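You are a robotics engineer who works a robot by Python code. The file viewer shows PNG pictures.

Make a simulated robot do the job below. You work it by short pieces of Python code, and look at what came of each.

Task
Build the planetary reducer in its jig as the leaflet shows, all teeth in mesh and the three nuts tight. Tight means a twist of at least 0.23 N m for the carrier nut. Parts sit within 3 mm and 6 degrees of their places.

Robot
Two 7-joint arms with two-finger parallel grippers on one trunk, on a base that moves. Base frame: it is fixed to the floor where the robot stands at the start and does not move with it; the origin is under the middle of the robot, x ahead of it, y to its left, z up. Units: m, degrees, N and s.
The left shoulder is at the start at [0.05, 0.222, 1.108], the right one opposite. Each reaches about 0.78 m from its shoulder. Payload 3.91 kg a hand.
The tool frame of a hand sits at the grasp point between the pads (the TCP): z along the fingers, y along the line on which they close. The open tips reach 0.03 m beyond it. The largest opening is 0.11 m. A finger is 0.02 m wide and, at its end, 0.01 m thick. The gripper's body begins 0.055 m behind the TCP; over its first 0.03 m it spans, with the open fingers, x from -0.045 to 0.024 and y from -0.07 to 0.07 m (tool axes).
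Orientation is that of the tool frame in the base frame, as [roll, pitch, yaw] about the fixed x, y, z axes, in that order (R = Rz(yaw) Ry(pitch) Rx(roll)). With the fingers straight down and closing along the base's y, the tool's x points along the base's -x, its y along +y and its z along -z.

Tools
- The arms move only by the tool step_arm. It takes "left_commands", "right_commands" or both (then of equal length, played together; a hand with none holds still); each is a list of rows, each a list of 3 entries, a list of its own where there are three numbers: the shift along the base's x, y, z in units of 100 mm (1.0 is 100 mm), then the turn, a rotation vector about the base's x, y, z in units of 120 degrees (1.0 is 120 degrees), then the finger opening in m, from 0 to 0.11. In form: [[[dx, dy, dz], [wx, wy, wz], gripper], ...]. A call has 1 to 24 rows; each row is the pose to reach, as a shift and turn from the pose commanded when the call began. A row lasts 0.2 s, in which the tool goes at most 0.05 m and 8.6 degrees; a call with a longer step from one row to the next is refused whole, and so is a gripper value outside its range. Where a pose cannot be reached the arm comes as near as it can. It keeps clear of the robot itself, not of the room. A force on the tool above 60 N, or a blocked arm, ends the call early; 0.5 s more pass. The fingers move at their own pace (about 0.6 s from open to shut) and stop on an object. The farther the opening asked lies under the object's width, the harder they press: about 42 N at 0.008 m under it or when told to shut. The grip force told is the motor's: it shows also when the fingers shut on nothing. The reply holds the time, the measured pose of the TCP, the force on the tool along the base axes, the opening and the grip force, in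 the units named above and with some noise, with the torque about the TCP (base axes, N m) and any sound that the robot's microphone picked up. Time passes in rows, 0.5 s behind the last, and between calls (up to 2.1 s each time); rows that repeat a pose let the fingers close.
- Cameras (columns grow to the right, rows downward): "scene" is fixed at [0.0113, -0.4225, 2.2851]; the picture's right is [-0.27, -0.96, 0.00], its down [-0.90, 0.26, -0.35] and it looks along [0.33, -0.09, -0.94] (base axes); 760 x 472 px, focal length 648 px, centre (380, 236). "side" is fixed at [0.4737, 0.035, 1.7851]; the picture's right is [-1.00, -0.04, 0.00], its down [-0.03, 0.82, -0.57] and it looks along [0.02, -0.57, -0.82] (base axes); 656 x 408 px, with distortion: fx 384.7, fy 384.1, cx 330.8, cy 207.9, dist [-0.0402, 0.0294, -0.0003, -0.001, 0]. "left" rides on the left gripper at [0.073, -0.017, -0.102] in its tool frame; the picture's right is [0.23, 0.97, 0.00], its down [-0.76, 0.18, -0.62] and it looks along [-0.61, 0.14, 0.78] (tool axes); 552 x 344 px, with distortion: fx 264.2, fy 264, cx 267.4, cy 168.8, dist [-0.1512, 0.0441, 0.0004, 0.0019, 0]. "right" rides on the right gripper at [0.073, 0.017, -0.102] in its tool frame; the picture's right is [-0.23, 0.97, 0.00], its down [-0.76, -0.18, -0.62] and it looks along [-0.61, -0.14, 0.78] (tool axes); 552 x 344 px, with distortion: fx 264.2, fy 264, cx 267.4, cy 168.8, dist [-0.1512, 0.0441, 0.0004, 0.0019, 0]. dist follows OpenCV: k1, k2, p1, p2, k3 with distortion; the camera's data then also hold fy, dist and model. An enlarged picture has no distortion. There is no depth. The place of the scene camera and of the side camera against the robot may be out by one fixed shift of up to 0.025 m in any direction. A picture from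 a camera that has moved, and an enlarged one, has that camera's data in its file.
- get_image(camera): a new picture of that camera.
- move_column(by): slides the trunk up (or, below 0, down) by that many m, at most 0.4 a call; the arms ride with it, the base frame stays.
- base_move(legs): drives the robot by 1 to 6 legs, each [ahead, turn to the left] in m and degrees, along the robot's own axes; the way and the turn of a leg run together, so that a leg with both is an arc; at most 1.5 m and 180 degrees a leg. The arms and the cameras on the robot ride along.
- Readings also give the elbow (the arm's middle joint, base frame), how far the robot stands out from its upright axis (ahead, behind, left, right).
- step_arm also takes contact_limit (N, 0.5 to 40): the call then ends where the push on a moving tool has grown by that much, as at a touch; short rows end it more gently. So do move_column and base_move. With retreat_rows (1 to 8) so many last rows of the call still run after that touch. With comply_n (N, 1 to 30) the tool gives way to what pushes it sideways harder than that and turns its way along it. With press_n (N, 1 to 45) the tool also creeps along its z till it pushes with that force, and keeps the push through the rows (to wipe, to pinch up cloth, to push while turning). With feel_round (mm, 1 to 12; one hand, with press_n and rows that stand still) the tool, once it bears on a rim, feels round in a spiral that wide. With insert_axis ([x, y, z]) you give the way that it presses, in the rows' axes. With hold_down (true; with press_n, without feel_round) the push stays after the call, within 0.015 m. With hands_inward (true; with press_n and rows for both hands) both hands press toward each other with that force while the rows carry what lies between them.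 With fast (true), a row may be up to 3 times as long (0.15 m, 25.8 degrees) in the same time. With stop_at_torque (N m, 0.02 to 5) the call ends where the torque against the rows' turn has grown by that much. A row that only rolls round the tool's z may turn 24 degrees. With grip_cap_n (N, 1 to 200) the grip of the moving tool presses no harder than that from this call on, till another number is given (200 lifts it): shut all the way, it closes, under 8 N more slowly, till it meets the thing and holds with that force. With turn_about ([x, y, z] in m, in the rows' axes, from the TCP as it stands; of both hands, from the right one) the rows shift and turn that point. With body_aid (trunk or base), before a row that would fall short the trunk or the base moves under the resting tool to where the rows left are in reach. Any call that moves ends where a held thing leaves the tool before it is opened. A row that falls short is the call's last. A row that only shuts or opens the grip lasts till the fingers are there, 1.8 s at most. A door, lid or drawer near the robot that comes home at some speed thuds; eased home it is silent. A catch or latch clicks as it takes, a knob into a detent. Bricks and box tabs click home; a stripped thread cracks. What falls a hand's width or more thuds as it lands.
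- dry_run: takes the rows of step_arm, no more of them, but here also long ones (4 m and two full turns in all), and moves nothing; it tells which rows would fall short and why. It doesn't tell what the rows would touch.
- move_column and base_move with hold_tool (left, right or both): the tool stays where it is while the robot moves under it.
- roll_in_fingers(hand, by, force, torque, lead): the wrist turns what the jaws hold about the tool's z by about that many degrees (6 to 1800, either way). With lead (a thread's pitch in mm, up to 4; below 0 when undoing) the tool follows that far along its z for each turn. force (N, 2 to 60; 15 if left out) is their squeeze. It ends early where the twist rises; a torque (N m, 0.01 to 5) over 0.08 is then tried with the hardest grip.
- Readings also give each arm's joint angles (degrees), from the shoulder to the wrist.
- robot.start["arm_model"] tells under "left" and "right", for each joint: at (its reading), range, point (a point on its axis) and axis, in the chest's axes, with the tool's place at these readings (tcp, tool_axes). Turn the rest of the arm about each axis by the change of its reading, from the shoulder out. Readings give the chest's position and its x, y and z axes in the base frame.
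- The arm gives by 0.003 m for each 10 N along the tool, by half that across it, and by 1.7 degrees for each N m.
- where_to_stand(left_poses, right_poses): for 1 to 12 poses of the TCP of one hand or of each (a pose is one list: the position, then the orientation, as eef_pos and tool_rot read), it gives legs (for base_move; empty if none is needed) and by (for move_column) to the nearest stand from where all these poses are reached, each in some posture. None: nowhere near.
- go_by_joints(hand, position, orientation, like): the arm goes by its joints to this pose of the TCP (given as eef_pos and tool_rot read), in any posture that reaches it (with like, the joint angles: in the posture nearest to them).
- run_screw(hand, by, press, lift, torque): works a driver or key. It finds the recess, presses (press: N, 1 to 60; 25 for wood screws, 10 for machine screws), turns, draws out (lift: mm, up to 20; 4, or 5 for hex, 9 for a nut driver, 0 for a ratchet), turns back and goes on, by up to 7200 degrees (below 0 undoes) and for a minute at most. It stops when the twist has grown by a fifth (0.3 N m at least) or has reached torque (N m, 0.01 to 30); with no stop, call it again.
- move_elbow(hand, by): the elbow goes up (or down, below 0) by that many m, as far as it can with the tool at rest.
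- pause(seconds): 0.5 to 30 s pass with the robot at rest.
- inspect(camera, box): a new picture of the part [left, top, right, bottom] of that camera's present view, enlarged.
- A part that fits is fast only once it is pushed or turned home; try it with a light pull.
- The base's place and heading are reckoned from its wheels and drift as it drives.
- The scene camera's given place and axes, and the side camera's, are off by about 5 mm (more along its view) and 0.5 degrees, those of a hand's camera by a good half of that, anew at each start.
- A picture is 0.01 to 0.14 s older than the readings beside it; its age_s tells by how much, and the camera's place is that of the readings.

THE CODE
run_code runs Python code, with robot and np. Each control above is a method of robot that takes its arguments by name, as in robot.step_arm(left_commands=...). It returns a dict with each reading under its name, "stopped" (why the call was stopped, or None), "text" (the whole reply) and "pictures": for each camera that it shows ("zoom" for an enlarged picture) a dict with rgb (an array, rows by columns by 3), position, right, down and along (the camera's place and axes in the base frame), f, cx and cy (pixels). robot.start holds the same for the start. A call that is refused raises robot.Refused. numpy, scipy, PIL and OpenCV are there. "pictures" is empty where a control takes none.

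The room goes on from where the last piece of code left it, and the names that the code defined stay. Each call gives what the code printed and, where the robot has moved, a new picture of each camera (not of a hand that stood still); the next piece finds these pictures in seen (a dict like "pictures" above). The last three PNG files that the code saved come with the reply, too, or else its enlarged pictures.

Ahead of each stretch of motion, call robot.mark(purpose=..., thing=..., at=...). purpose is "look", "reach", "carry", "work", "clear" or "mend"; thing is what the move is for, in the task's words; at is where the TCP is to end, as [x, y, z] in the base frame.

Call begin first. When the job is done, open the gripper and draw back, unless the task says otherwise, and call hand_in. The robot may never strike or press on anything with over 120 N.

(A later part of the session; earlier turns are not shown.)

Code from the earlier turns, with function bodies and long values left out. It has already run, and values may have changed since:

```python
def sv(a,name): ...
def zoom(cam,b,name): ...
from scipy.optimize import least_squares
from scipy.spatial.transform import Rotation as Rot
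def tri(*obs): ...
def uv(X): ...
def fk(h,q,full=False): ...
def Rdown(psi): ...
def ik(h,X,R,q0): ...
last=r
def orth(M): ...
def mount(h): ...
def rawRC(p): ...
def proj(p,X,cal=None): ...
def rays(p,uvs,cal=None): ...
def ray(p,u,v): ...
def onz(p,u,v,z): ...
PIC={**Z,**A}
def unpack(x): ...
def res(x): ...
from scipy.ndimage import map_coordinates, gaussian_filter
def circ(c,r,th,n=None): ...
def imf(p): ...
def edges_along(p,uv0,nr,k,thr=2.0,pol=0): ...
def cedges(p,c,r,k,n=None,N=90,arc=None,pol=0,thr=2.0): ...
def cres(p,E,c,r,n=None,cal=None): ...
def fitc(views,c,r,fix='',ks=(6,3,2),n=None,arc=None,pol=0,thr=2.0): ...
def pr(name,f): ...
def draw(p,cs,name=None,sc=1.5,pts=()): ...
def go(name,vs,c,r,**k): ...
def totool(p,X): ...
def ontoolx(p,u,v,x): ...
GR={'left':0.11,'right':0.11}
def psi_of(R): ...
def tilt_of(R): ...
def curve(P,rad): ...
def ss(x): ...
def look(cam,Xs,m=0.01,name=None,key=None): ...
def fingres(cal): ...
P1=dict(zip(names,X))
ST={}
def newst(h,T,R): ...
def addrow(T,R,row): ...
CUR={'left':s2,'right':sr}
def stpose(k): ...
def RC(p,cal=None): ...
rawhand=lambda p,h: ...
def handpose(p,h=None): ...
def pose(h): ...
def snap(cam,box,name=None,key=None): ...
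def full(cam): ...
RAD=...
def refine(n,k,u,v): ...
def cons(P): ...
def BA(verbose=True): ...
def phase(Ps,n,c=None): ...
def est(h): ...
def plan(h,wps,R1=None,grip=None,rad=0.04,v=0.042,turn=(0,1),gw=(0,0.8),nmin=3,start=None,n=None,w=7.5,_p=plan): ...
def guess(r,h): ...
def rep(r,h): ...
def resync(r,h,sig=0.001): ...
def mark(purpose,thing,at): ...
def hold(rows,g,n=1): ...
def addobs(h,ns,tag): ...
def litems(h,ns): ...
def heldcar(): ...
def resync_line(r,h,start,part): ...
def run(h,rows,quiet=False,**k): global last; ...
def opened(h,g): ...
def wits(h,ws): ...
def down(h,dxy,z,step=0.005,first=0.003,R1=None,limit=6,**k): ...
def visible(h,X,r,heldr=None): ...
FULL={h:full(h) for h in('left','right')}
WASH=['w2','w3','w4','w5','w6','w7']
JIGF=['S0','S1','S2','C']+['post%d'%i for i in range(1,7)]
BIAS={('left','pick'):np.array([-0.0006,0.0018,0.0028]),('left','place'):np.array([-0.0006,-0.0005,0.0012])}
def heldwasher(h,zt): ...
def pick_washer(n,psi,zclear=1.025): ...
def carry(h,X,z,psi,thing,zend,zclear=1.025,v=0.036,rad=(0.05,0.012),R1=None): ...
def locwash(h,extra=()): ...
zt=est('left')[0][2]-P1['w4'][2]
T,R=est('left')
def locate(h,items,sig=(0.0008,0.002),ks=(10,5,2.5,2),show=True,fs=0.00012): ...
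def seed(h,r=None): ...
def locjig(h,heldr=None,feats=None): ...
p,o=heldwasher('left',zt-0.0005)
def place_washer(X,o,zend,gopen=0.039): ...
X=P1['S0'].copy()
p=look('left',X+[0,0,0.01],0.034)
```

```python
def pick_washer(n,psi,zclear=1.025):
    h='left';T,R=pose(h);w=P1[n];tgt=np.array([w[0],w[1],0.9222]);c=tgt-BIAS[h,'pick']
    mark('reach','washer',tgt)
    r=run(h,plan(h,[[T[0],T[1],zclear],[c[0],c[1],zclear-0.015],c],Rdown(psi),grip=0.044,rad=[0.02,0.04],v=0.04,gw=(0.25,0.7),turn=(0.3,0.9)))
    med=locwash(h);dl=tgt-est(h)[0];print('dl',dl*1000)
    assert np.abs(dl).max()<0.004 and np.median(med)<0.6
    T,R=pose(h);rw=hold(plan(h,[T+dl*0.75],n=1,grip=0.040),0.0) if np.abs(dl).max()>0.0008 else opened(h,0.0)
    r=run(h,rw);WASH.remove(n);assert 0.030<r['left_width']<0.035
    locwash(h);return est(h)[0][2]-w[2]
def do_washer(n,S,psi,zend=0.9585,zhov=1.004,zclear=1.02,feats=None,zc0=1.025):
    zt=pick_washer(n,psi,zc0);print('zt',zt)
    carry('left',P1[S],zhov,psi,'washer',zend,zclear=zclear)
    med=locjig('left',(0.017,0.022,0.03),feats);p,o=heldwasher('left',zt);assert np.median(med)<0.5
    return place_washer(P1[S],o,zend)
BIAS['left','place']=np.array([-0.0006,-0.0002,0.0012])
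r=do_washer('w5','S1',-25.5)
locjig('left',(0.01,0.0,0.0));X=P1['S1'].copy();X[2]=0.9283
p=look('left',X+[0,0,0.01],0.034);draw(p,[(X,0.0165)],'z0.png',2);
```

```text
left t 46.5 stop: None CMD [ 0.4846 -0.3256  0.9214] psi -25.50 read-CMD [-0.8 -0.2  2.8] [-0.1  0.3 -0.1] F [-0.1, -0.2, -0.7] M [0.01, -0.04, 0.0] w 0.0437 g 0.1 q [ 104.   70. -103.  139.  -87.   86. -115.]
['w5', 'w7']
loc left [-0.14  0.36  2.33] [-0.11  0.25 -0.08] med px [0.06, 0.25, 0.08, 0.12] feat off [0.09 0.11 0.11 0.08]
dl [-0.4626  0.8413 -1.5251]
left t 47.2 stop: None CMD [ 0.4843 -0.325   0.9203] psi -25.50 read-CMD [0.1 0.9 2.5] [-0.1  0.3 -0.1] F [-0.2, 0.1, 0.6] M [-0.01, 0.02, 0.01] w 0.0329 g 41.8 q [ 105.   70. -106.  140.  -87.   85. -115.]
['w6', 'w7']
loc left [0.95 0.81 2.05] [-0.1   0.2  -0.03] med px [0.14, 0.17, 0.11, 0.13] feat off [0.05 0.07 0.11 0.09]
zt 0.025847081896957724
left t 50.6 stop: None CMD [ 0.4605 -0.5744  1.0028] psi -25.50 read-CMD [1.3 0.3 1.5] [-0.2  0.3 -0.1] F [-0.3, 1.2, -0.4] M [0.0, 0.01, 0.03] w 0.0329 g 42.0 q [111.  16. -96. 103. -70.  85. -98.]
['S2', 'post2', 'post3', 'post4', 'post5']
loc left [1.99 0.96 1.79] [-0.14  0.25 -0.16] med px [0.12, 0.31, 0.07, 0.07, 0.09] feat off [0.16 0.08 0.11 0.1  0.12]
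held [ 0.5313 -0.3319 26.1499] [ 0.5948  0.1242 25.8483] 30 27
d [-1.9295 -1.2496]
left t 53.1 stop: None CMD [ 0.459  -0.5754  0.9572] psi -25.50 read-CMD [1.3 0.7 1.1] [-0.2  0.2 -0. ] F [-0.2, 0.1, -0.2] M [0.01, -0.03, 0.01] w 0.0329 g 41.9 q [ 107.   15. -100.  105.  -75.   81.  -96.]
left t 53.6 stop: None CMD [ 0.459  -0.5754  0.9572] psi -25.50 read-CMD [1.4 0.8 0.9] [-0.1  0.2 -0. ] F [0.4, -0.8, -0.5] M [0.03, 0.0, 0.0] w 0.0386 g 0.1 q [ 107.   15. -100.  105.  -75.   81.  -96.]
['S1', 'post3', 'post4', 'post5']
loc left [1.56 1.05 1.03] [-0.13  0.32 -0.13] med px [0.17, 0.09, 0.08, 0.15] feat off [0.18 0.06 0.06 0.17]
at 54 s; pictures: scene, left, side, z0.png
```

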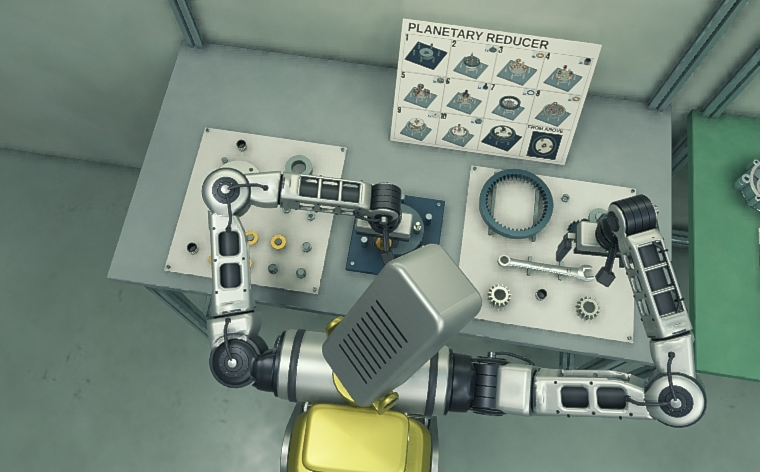

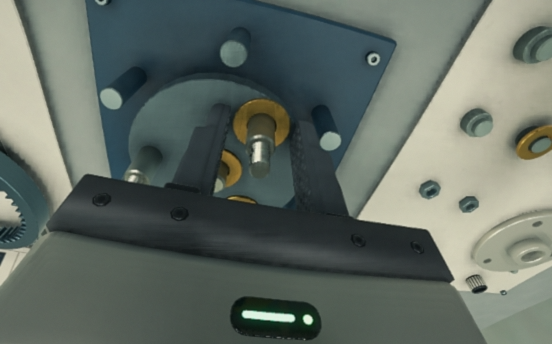

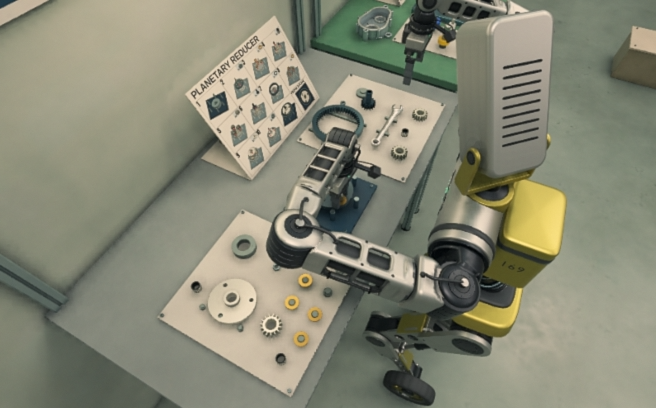

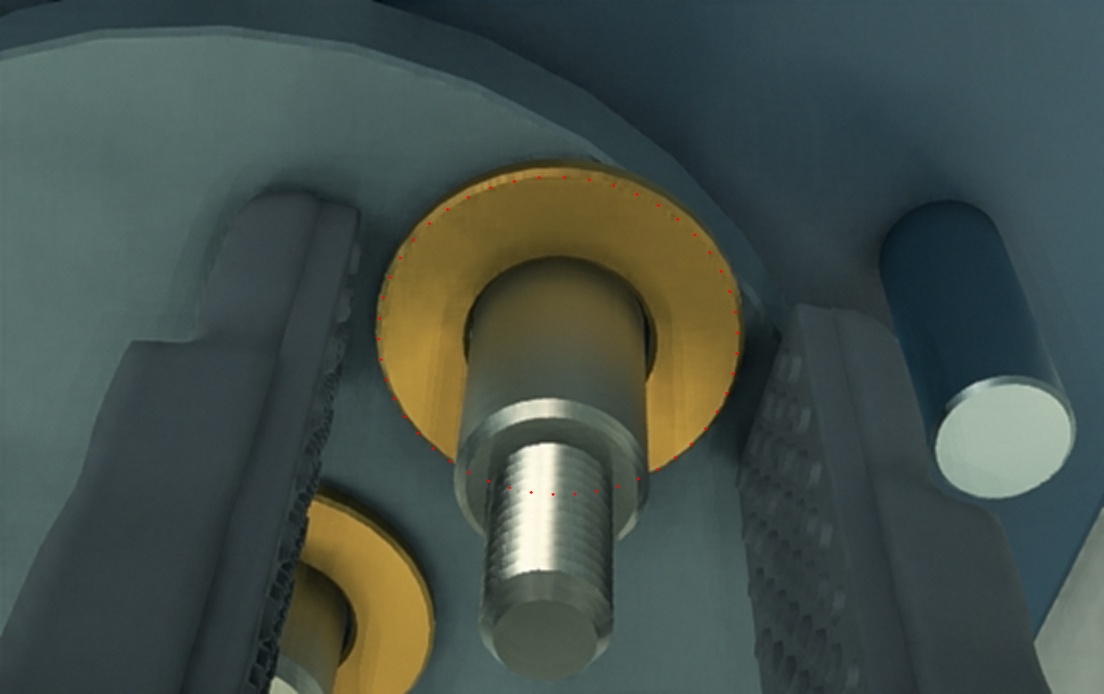

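```python
BIAS['left','pick']=np.array([-0.0003,0.0008,0.0015]);BIAS['left','place']=np.array([0.0,0.0,0.0014])
r=do_washer('w2','S2',34.5)
locjig('left',(0.01,0.0,0.0));X=P1['S2'].copy();X[2]=0.9283
p=look('left',X+[0,0,0.01],0.034);draw(p,[(X,0.0165)],'z0.png',2);
```

```text
left t 58.1 stop: None CMD [ 0.5403 -0.3519  0.9207] psi 34.50 read-CMD [-0.2  0.3  0.4] [-0.   0.2  0.3] F [-0.7, 0.0, -0.1] M [-0.01, -0.03, -0.01] w 0.0438 g 0.0 q [ 109.   62. -111.  126.  -85.   82.  -60.]
['w2']
loc left [ 0.41 -0.83  0.01] [-0.01  0.12  0.18] med px [0.27, 0.25] feat off [0.02 0.04]
dl [-0.7051  1.6322  1.4938]
left t 58.9 stop: None CMD [ 0.5398 -0.3507  0.9218] psi 34.50 read-CMD [-0.  -0.3  0.4] [-0.1  0.2  0.2] F [-0.7, 0.5, -0.3] M [-0.01, 0.01, -0.02] w 0.0325 g 42.0 q [ 109.   62. -111.  126.  -85.   82.  -61.]
['w6']
loc left [ 0.94 -0.   -0.31] [-0.06  0.13  0.14] med px [0.1, 0.27] feat off [0.03 0.05]
zt 0.025010431473865946
left t 62.8 stop: None CMD [ 0.4659 -0.6524  1.0026] psi 34.50 read-CMD [-1.1 -2.1 -0.7] [-0.   0.2  0.2] F [-0.7, 0.6, -0.6] M [-0.02, 0.01, 0.01] w 0.0325 g 42.3 q [112.   0. -99.  83. -67.  84. -43.]
['post2', 'post3', 'post4']
loc left [-0.7  -2.19 -0.92] [-0.06  0.11  0.21] med px [0.06, 0.05, 0.06] feat off [0.05 0.02 0.03]
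held [-1.1077 -0.2137 25.308 ] [-0.8672 -0.0253 25.0086] 30 32
d [-0.1277  1.7543]
left t 65.0 stop: stopped in row 8 (left hand): the force on the tool changed by as much as was asked; the commanded pose now lies on the row's line, as far along as the tool got CMD [ 0.4658 -0.651   0.9783] psi 34.50 read-CMD [0.  0.5 0. ] [-0.3  0.2  0.1] F [-1.1, -0.7, 0.4] M [-0.02, 0.0, -0.02] w 0.0325 g 41.9 q [ 109.    1. -101.   85.  -70.   81.  -42.]
   > stopped in row 8 (left hand): the force on the tool changed by as much as was asked; the commanded pose now lies on the row's line, as far along as the tool got
Traceback (most recent call last):
  File "code43", line 3, in <module>
    r=do_washer('w2','S2',34.5)
  File "code42", line 15, in do_washer
    return place_washer(P1[S],o,zend)
  File "code41", line 31, in place_washer
    Tg=guess(r,h)[0];assert Tg[2]<zend+0.003,Tg
                            ^^^^^^^^^^^^^^^^
AssertionError: [ 0.4658 -0.6505  0.9783]
at 65 s; pictures: scene, left, side, 351_zoom.png, 353_zoom.png, 355_zoom.png
```

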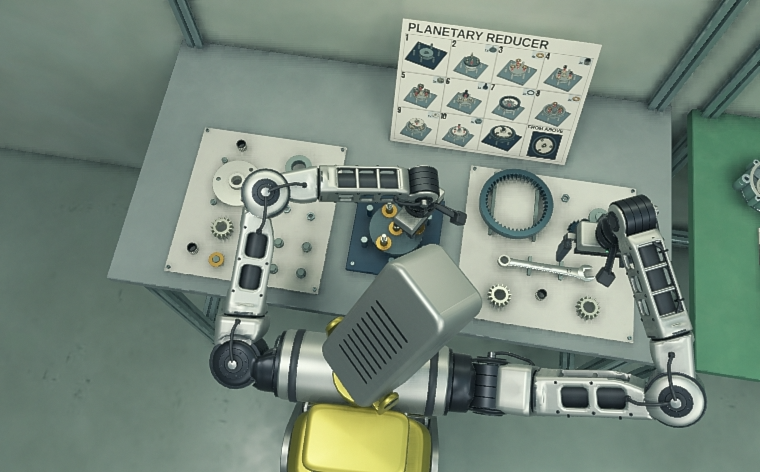

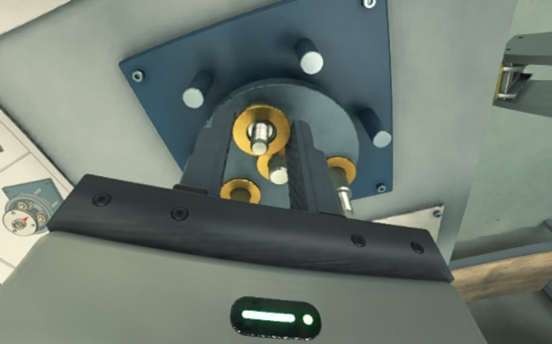

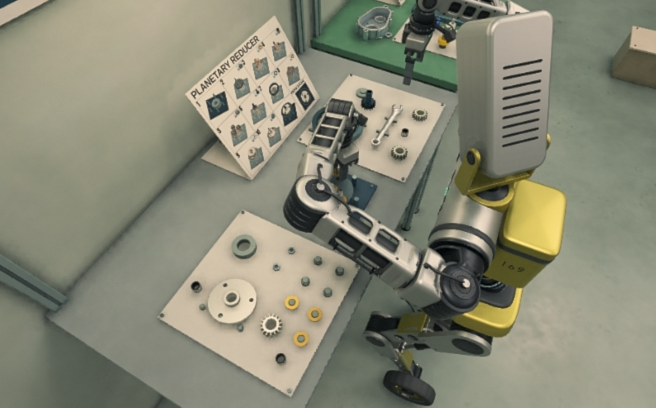

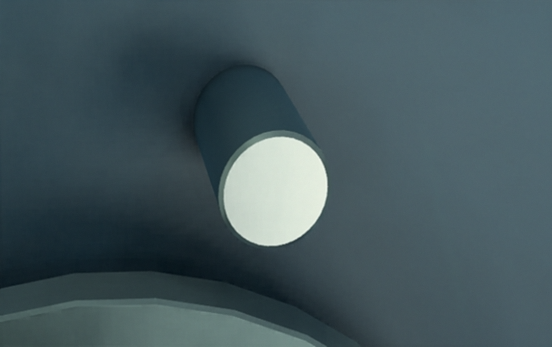

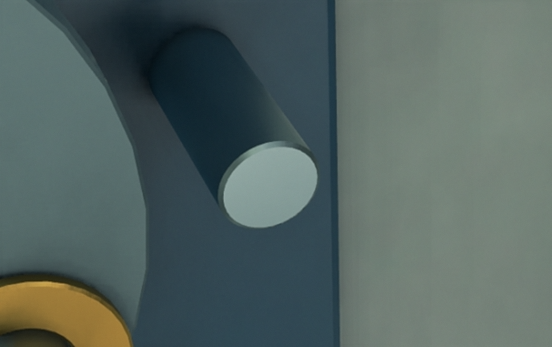

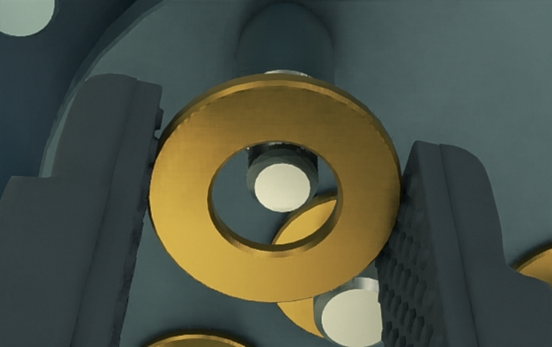

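```python
med=locjig('left',(0.017,0.022,0.03),JIGF);p,o=heldwasher('left',0.025)
T,R=est('left');d=(P1['S2']-(T+R@o));print(d*1000,T)
draw(p,[(T+R@o,0.0165),(T+R@o,0.0088),(P1['S2'],0.00375),(P1['S2']-[0,0,0.0205],0.008)],'z0.png',2);
```

```text
['S2', 'post2', 'post3', 'post4']
loc left [-0.13 -0.31 -0.32] [-0.37  0.15  0.23] med px [0.14, 0.41, 0.04, 0.08] feat off [0.07 0.11 0.19 0.06]
held [-1.0662 -0.2808 25.295 ] [-0.7464  0.4324 24.9941] 30 31
[-0.4026 -1.5111 18.5392] [ 0.4657 -0.6513  0.978 ]
at 65 s; pictures: z0.png
```

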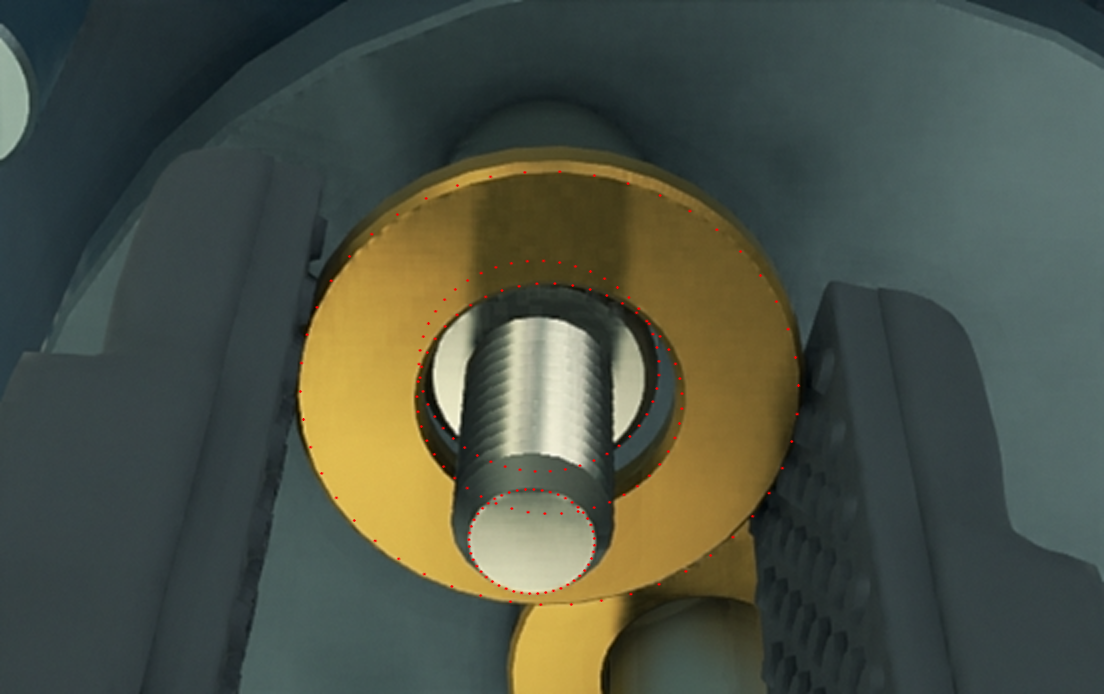

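```python
def down(h,dxy,z,step=0.005,first=0.003,R1=None,limit=6,**k):
    T,R=pose(h);rv=[0,0,0] if R1 is None else list(np.degrees(Rot.from_matrix(R1@R.T).as_rotvec())/120)
    dz=z-T[2];zs=[-first]+list(np.linspace(-first,dz,max(1,int(np.ceil((-dz-first)/step)))+1)[1:])
    return run(h,[[[float(dxy[0]*10),float(dxy[1]*10),float(q*10)],[float(a) for a in rv],GR[h]] for q in zs],contact_limit=limit,**k)
r=down('left',d[:2]*0.85,0.9585,first=0.0)
if guess(r,'left')[0][2]<0.9615:
    mark('clear','washer',pose('left')[0]+[0,0,0.06]);r=run('left',opened('left',0.039))
locjig('left',(0.01,0.0,0.0));X=P1['S2'].copy();X[2]=0.9283
p=look('left',X+[0,0,0.01],0.034);draw(p,[(X,0.0165)],'z0.png',2);
```

```text
left t 66.4 stop: None CMD [ 0.4654 -0.6523  0.9585] psi 34.50 read-CMD [-0.6  0.5 -0.8] [-0.2  0.2  0.2] F [0.5, 0.6, 1.0] M [0.05, 0.05, 0.0] w 0.0325 g 42.0 q [ 107.    1. -102.   86.  -71.   80.  -42.]
left t 67.0 stop: None CMD [ 0.4654 -0.6523  0.9585] psi 34.50 read-CMD [-0.9  0.4 -0.9] [-0.2  0.2  0.2] F [-0.2, -0.5, 2.9] M [0.07, 0.03, -0.01] w 0.0388 g 0.1 q [ 107.    0. -102.   86.  -71.   80.  -42.]
['S2', 'post2', 'post3', 'post4']
loc left [-0.43 -0.08 -0.43] [-0.22  0.07  0.28] med px [0.16, 0.34, 0.04, 0.45] feat off [0.09 0.09 0.14 0.03]
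at 67 s; pictures: scene, left, side, z0.png
```

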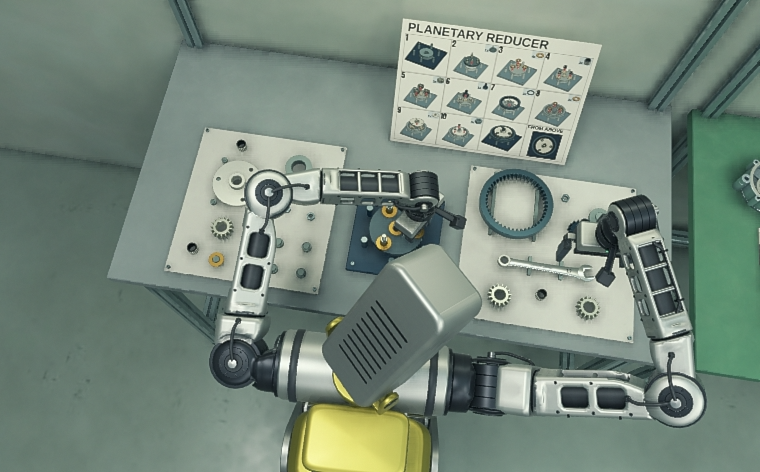

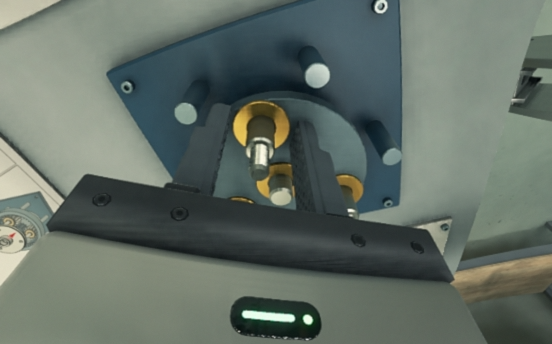

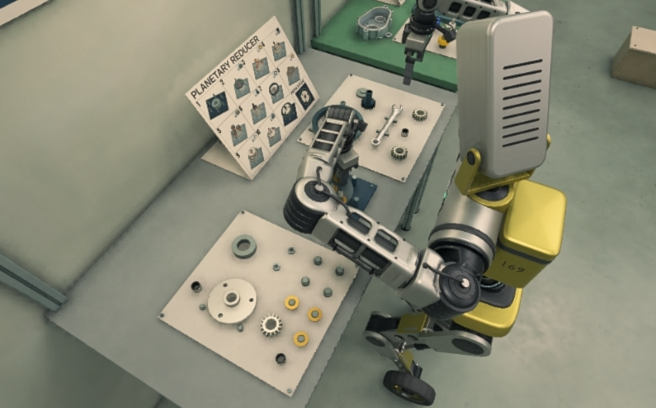

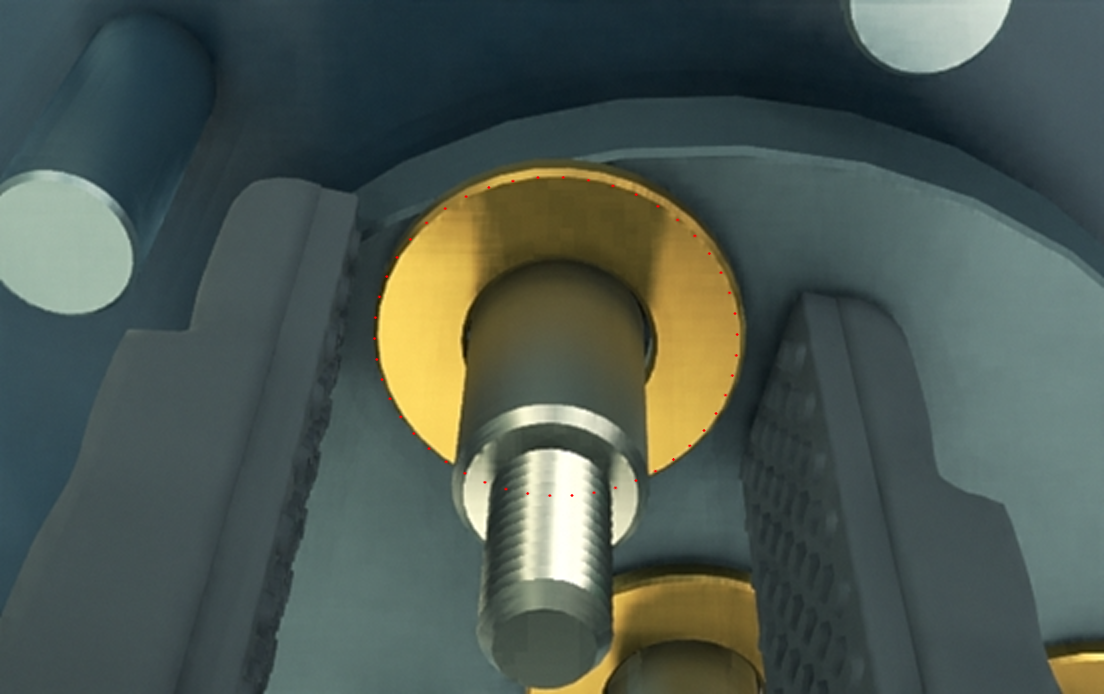

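```python
def reach(h,X,z,psi,grip,thing,zclear=1.025,z2=None,gw=(0.25,0.7),v=0.042,rad=(0.02,0.04),zend=None):
    T,R=pose(h);tgt=np.array([X[0],X[1],z]);c=tgt-BIAS[h,'pick'];mark('reach',thing,[X[0],X[1],zend or z])
    rw=plan(h,[[T[0],T[1],zclear],[c[0],c[1],z2 or zclear-0.015],c],Rdown(psi),grip=grip,rad=list(rad),v=v,gw=gw,turn=(0.25,0.9))
    d=robot.dry_run(**{h+'_commands':rw[:24]})['text'];assert 'every row is in reach' in d,d
    return run(h,rw)
b=P1['brgL2'];print(b)
r=reach('left',b,0.924,4.4,0.042,'needle bearing')
seed('left');p=look('left',b,0.022)
f=fitc([p],b,0.0113,fix='z',ks=(12,6,3,2),arc=(180,100),pol=1);pr('out',f);print(totool(p,f['c']))
draw(p,[f,(f['c'],0.0085),(f['c']-[0,0,0.02],0.012)],'z0.png',2);
```

```text
[ 0.8039 -0.3243  0.9029]
left t 71.9 stop: None CMD [ 0.8042 -0.3251  0.9225] psi 4.40 read-CMD [ 0.1  1.9 -1.1] [-0.1 -0.   0.2] F [0.3, -0.4, 0.3] M [0.01, -0.02, -0.01] w 0.0419 g 0.0 q [  95.   38. -102.   48.  -81.   86. -143.]
out [ 0.8041 -0.3239  0.9029] d=22.27 rms 0.22 50 50
[ 0.0003 -0.0007  0.0186]
at 72 s; pictures: scene, left, side, z0.png
```

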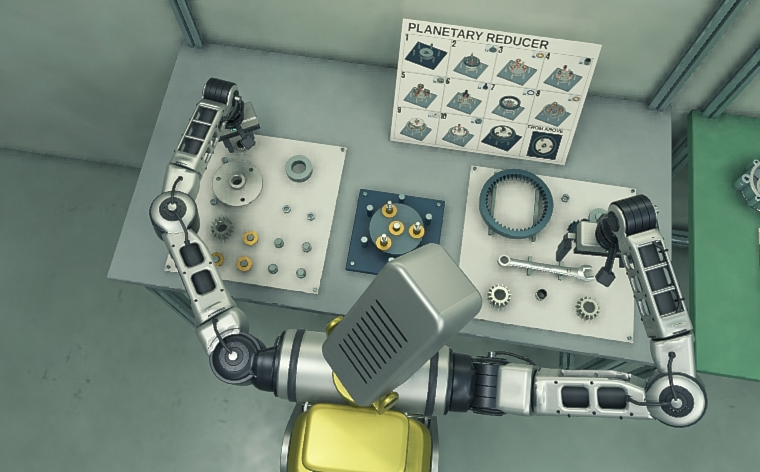

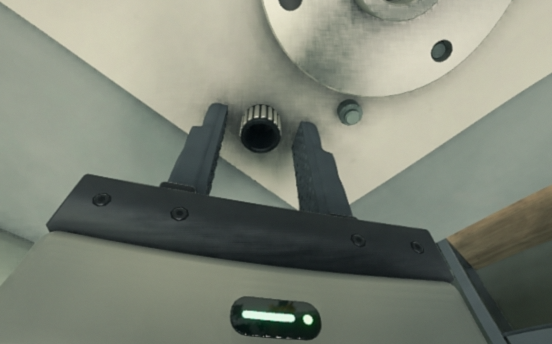

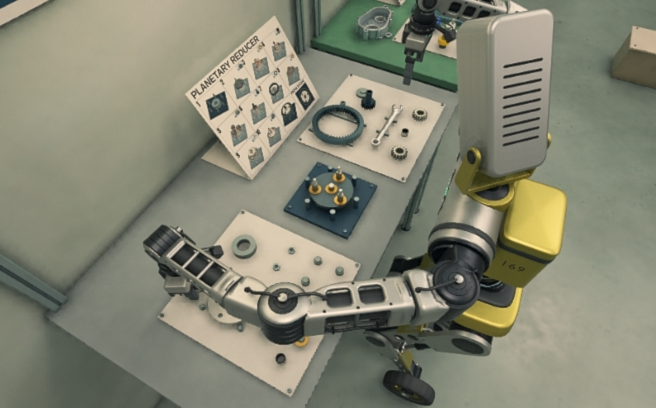

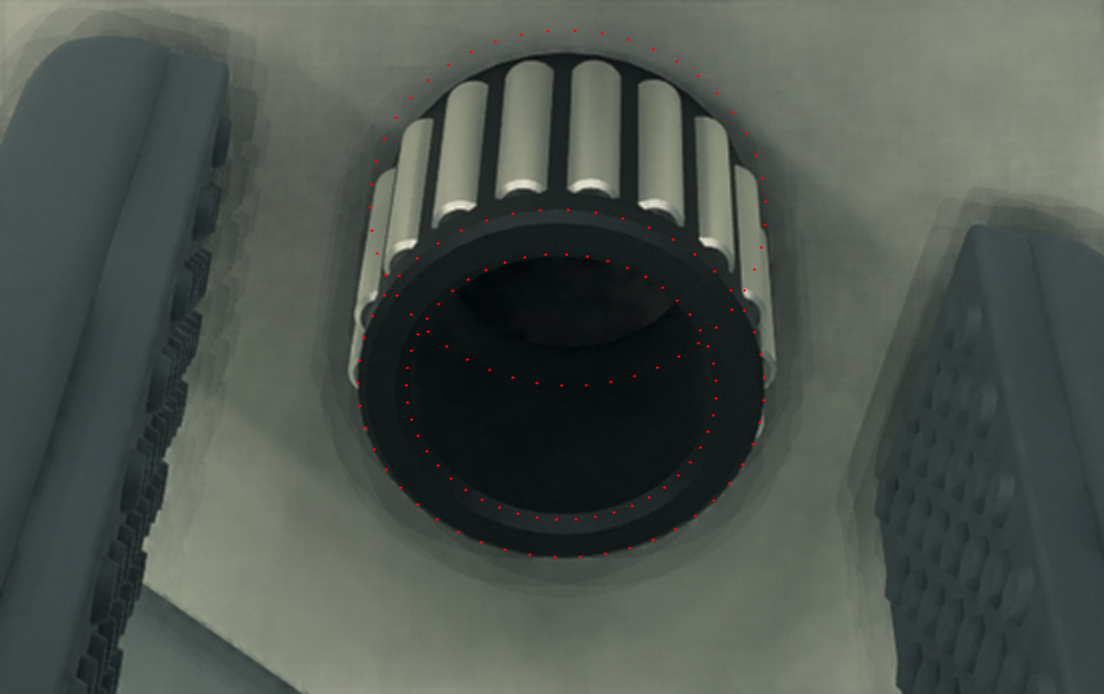

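```python
def heldbrg(h,zt):
    T,R=est(h);X=T+R@[0,0,zt];p=look(h,X,0.022);f=fitc([p],X,0.01115,fix='zr',ks=(12,6,3,2),arc=(180,70),pol=1,thr=0.8);o=totool(p,f['c']);print('held',o*1000,f['n'],f['N'],f['rms']);return p,o
r=run('left',opened('left',0.0));assert 0.02<r['left_width']<0.026
seed('left');zt=0.0186;p,o=heldbrg('left',zt)
carry('left',P1['S0'],0.9915,4.4,'needle bearing',0.965,zclear=1.032)
med=locjig('left',(0.0125,0.018,0.038));p,o=heldbrg('left',zt)
T,R=est('left');d=P1['S0']-(T+R@(o+[0,0,0.018]));print(d*1000)
draw(p,[(T+R@o,0.01115),(P1['S0'],0.00375)],'z0.png',2);
```

```text
left t 72.8 stop: None CMD [ 0.8042 -0.3251  0.9225] psi 4.40 read-CMD [ 0.4  1.2 -0.7] [-0.1 -0.1  0.2] F [-0.2, -0.1, 0.2] M [0.02, 0.03, 0.01] w 0.0225 g 41.4 q [  95.   37. -102.   48.  -81.   86. -144.]
held [ 0.3565 -0.0967 18.5999] 34 35 0.20111705214833
left t 77.9 stop: None CMD [ 0.5303 -0.6084  0.9901] psi 4.40 read-CMD [ 1.8  1.2 -0.7] [-0.1 -0.1  0.2] F [-0.4, -0.5, 0.0] M [0.02, 0.01, 0.04] w 0.0225 g 42.2 q [108.  11. -99.  85. -72.  86. -81.]
['S0', 'S1', 'C', 'post1', 'post5']
loc left [ 1.08  1.2  -0.11] [-0.27 -0.    0.14] med px [0.13, 0.06, 0.07, 0.31, 0.11] feat off [0.08 0.13 0.07 0.06 0.17]
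held [ 0.2782 -0.0563 18.6003] 33 35 0.18249173812807412
[-0.8053 -0.9534 17.9457]
at 78 s; pictures: scene, left, side, z0.png
```

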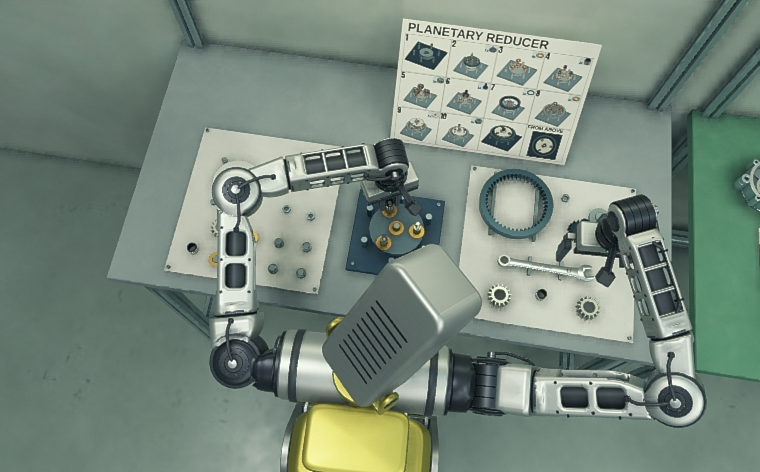

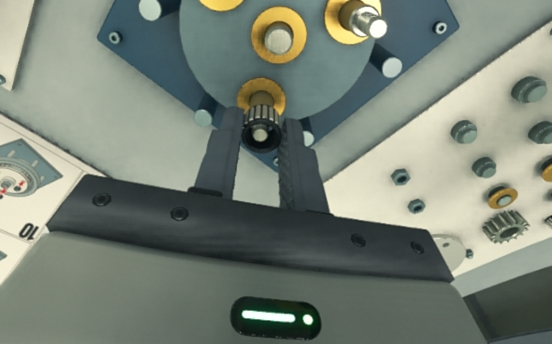

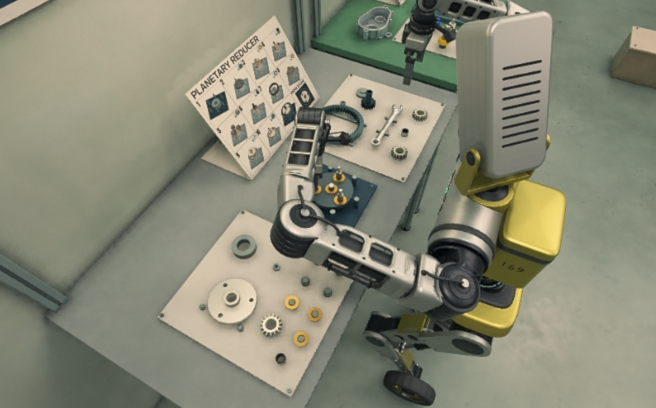

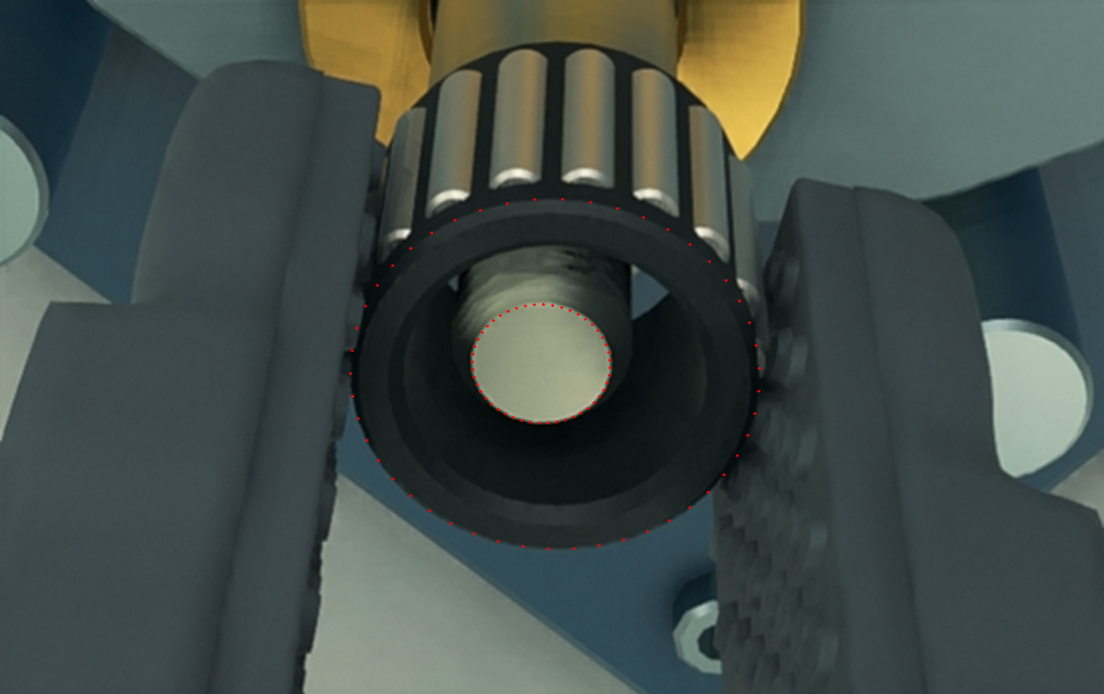

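```python
r=down('left',d[:2]*0.8,0.9635,first=0.001,limit=7)
print(guess(r,'left')[0])
```

```text
left t 79.6 stop: None CMD [ 0.5297 -0.6092  0.9635] psi 4.40 read-CMD [0.7 1.2 2.6] [-0.3 -0.1  0.2] F [1.0, -1.3, 6.5] M [0.03, 0.03, 0.03] w 0.0225 g 43.0 q [ 106.   11. -101.   86.  -74.   83.  -80.]
[ 0.5303 -0.608   0.9661]
at 80 s; pictures: scene, left, side
```

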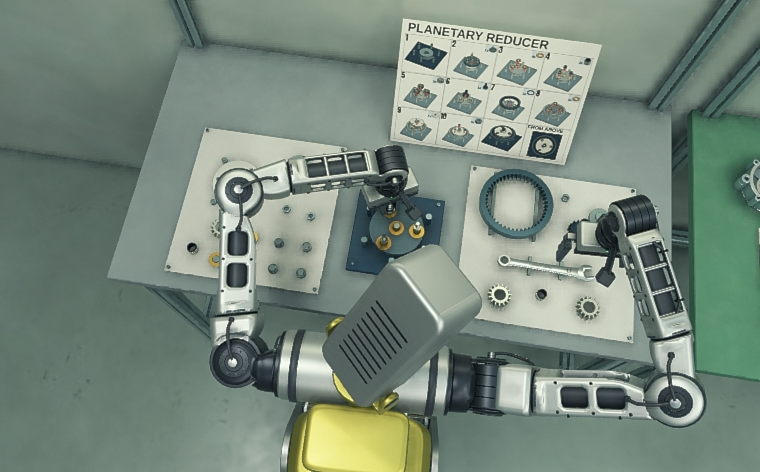

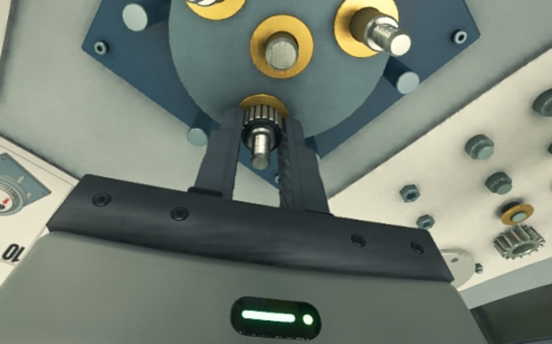

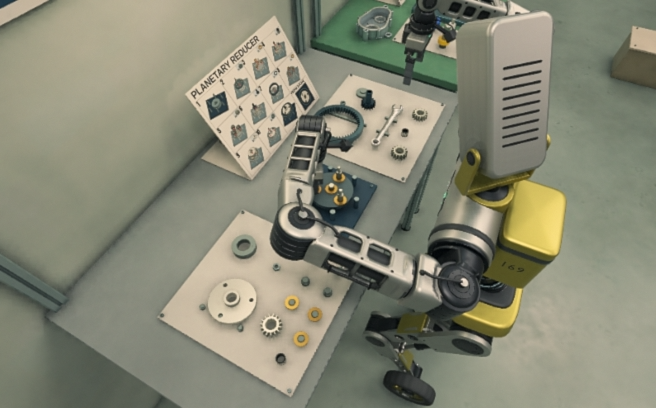

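```python
def grab_brg(h,n,psi,**k):
    b=P1[n];r=reach(h,b,0.9225,psi,0.042,'needle bearing',**k);seed(h)
    p=look(h,b,0.024);f=fitc([p],b,0.01115,fix='zr',ks=(25,12,6,3,2),arc=(180,100),pol=1);o=totool(p,f['c']);print('seen',o*1000,f['n'],f['N'],f['rms'])
    assert f['n']>35 and np.abs(o[:2]).max()<0.005
    T,R=pose(h);dl=(R@o)*[1,1,0]
    r=run(h,hold(plan(h,[T+dl*0.8],n=1,grip=0.034),0.0) if np.abs(dl).max()>0.0012 else opened(h,0.0));assert 0.02<r[h+'_width']<0.026
    seed(h);return est(h)[0][2]-b[2]
def put_brg(h,S,psi,zt,feats=None):
    carry(h,P1[S],0.9729+zt,psi,'needle bearing',0.947+zt,zclear=1.014+zt)
    med=locjig(h,(0.0125,zt,zt+0.019),feats);p,o=heldbrg(h,zt)
    T,R=est(h);d=P1[S]-(T+R@(o+[0,0,0.018]));print('d',d*1000);assert np.abs(d[:2]).max()<0.003
    draw(p,[(T+R@o,0.01115),(P1[S],0.00375)],'z0.png',2)
    r=down(h,d[:2]*0.8,0.9455+zt-ST[CUR[h]]['d'][2]*0.6,first=0.001,limit=7);z=guess(r,h)[0][2]-zt;print('top of bearing',z);assert z<0.9495
    mark('clear','needle bearing',pose(h)[0]+[0,0,0.05]);return run(h,opened(h,0.032))
mark('clear','needle bearing',pose('left')[0]+[0,0,0.05]);r=run('left',opened('left',0.032))
BIAS['left','pick']=np.array([0,0.001,0.0005]);BIAS['left','place']=np.array([0.0008,0.0007,0.0006])
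zt=grab_brg('left','brgL1',4.4);print(zt)
r=put_brg('left','S1',4.4,zt)
```

```text
left t 80.6 stop: None CMD [ 0.5297 -0.6092  0.9635] psi 4.40 read-CMD [0.4 0.6 2.3] [-0.1  0.   0.2] F [0.8, -0.1, -0.3] M [-0.02, -0.01, -0.02] w 0.0317 g 0.1 q [ 106.   11. -101.   86.  -74.   84.  -80.]
left t 85.5 stop: None CMD [ 0.58   -0.1654  0.922 ] psi 4.40 read-CMD [ 0.2  0.1 -0.4] [-0.3 -0.1  0.1] F [-0.3, -0.3, 0.3] M [0.0, -0.02, 0.0] w 0.0418 g 0.1 q [ 104.   95. -102.  119.  -90.   92. -129.]
seen [ 0.7373  1.9114 18.7207] 47 50 0.3196821655119401
left t 86.2 stop: None CMD [ 0.5793 -0.1639  0.922 ] psi 4.40 read-CMD [ 0.3  1.1 -0.6] [-0.3 -0.1  0.1] F [-0.4, -0.5, 0.6] M [-0.01, 0.01, 0.0] w 0.0228 g 42.3 q [ 104.   95. -102.  119.  -90.   92. -129.]
0.018567212406885747
left t 91.3 stop: None CMD [ 0.4591 -0.5753  0.9909] psi 4.40 read-CMD [ 1.6  1.4 -1.6] [-0.   0.2  0.1] F [0.6, 0.2, -0.5] M [0.0, 0.01, -0.02] w 0.0228 g 42.3 q [110.  15. -98. 104. -71.  83. -67.]
['S1', 'S2', 'C', 'post2', 'post4']
loc left [ 1.53  0.98 -0.75] [0.   0.23 0.08] med px [0.1, 0.08, 0.06, 0.16, 0.04] feat off [0.06 0.08 0.12 0.11 0.06]
held [ 0.1994 -0.1118 18.568 ] 33 35 0.14900928383271514
d [-0.396  -0.1568 17.6758]
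left t 93.0 stop: None CMD [ 0.4588 -0.5755  0.9645] psi 4.40 read-CMD [0.7 1.4 1.7] [-0.1  0.1  0.2] F [0.2, 1.0, 5.0] M [0.01, -0.04, 0.0] w 0.0228 g 42.0 q [ 110.   15. -101.  105.  -73.   80.  -66.]
top of bearing 0.9476445533876274
left t 94.0 stop: None CMD [ 0.4588 -0.5755  0.9645] psi 4.40 read-CMD [0.6 0.8 1.9] [-0.   0.2  0.1] F [-0.2, -0.6, 0.8] M [0.02, 0.01, 0.0] w 0.0316 g 0.2 q [ 110.   15. -101.  105.  -73.   80.  -66.]
at 94 s; pictures: scene, left, side, z0.png
```

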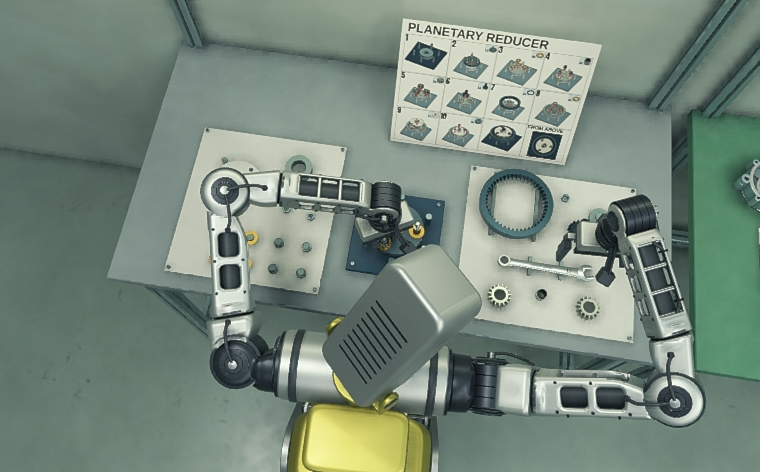

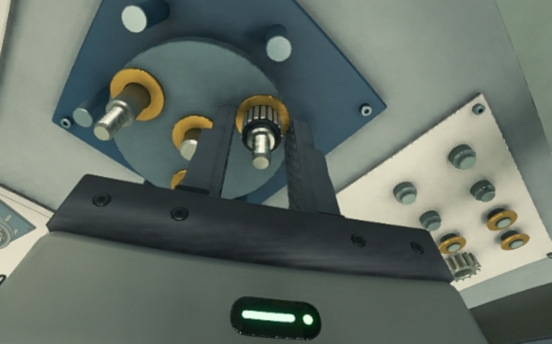

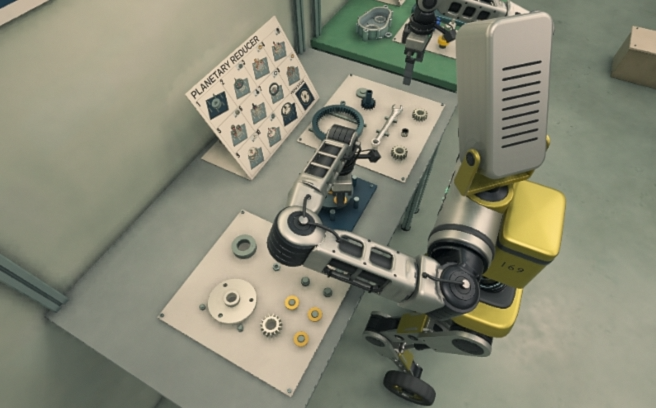

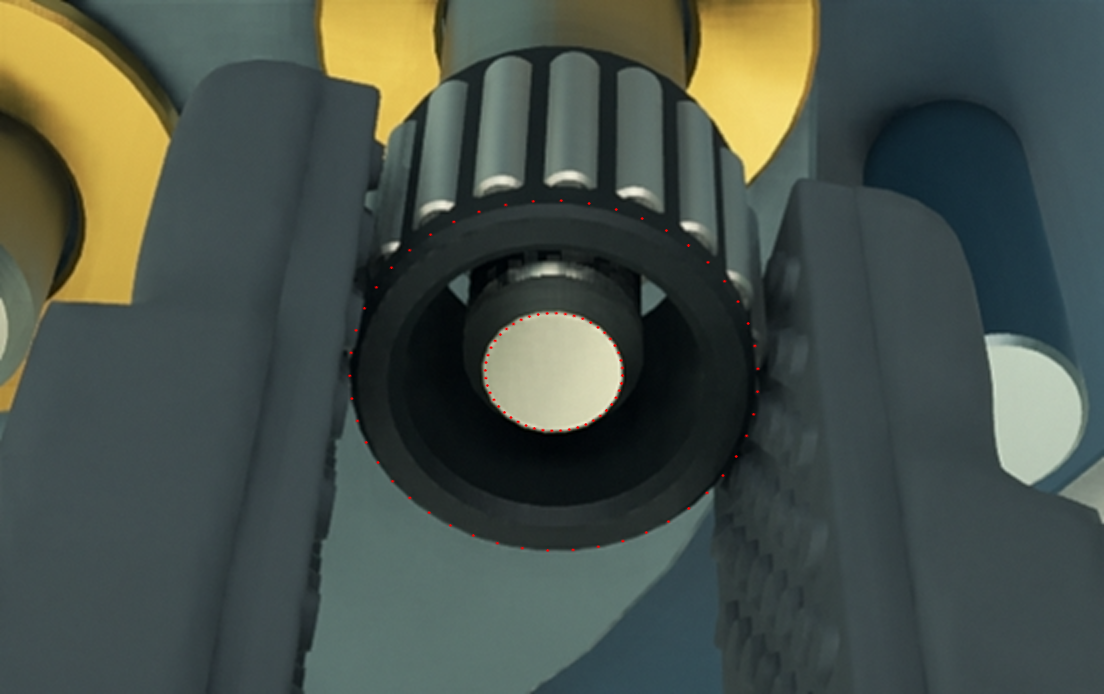

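```python
def polar(p,c,rs,N=720,n=None):
    th=np.linspace(0,2*np.pi,N,endpoint=False);I=imf(p).mean(2);o=[]
    for r_ in rs:
        q=proj(p,circ(c,r_,th,n));o.append(map_coordinates(I,[q[:,1]-0.5,q[:,0]-0.5],order=1,cval=np.nan))
    return th,np.array(o)
def gphase(p,c,n=15,rs=np.linspace(0.0192,0.022,5),sign=1):
    th,I=polar(p,c,rs);v=np.nanmean(I,0);v=np.nan_to_num(v-np.nanmean(v))
    v=gaussian_filter(v,2,mode='wrap')-gaussian_filter(v,10,mode='wrap')
    ph=np.arange(0,360/n,0.1);sc=[np.median(np.interp((a+np.arange(n)*360/n)%360,np.degrees(th),v*sign,period=360)) for a in ph]
    sc=gaussian_filter(np.array(sc),5,mode='wrap');return ph[np.argmax(sc)]
def teeth(c,ph,n=15,rs=(0.019,0.022,0.025)):
    return [circ(c,r_,np.radians([ph+i*360/n]))[0] for i in range(n) for r_ in rs]
GP={}
for g,vs in dict(gearL=['k','b','j'],gearR1=['e','f'],gearR2=['e','f','R2']).items():
    f=fitc([PIC[v] for v in vs],P1[g],0.01325,pol=1,ks=(3,2,2));pr(g,f);ph=[gphase(PIC[v],f['c']) for v in vs];print(ph);GP[g]=np.median(ph);P1[g]=f['c']
draw(PIC['k'],[(P1['gearL'],0.01325)],'z0.png',1.6,teeth(P1['gearL'],GP['gearL']))
draw(PIC['e'],[],'z1.png',1.6,teeth(P1['gearR1'],GP['gearR1'])+teeth(P1['gearR2'],GP['gearR2']));
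```

```text
gearL [ 0.6097 -0.2368  0.9032] d=26.73 rms 0.15 257 257
[np.float64(0.0), np.float64(0.1), np.float64(0.2)]
gearR1 [ 0.2822 -0.7855  0.9032] d=26.66 rms 0.16 168 179
[np.float64(14.4), np.float64(14.200000000000001)]
gearR2 [ 0.2015 -0.9614  0.9033] d=26.82 rms 0.22 244 265
[np.float64(12.8), np.float64(12.8), np.float64(12.700000000000001)]
at 94 s; pictures: z0.png, z1.png
```

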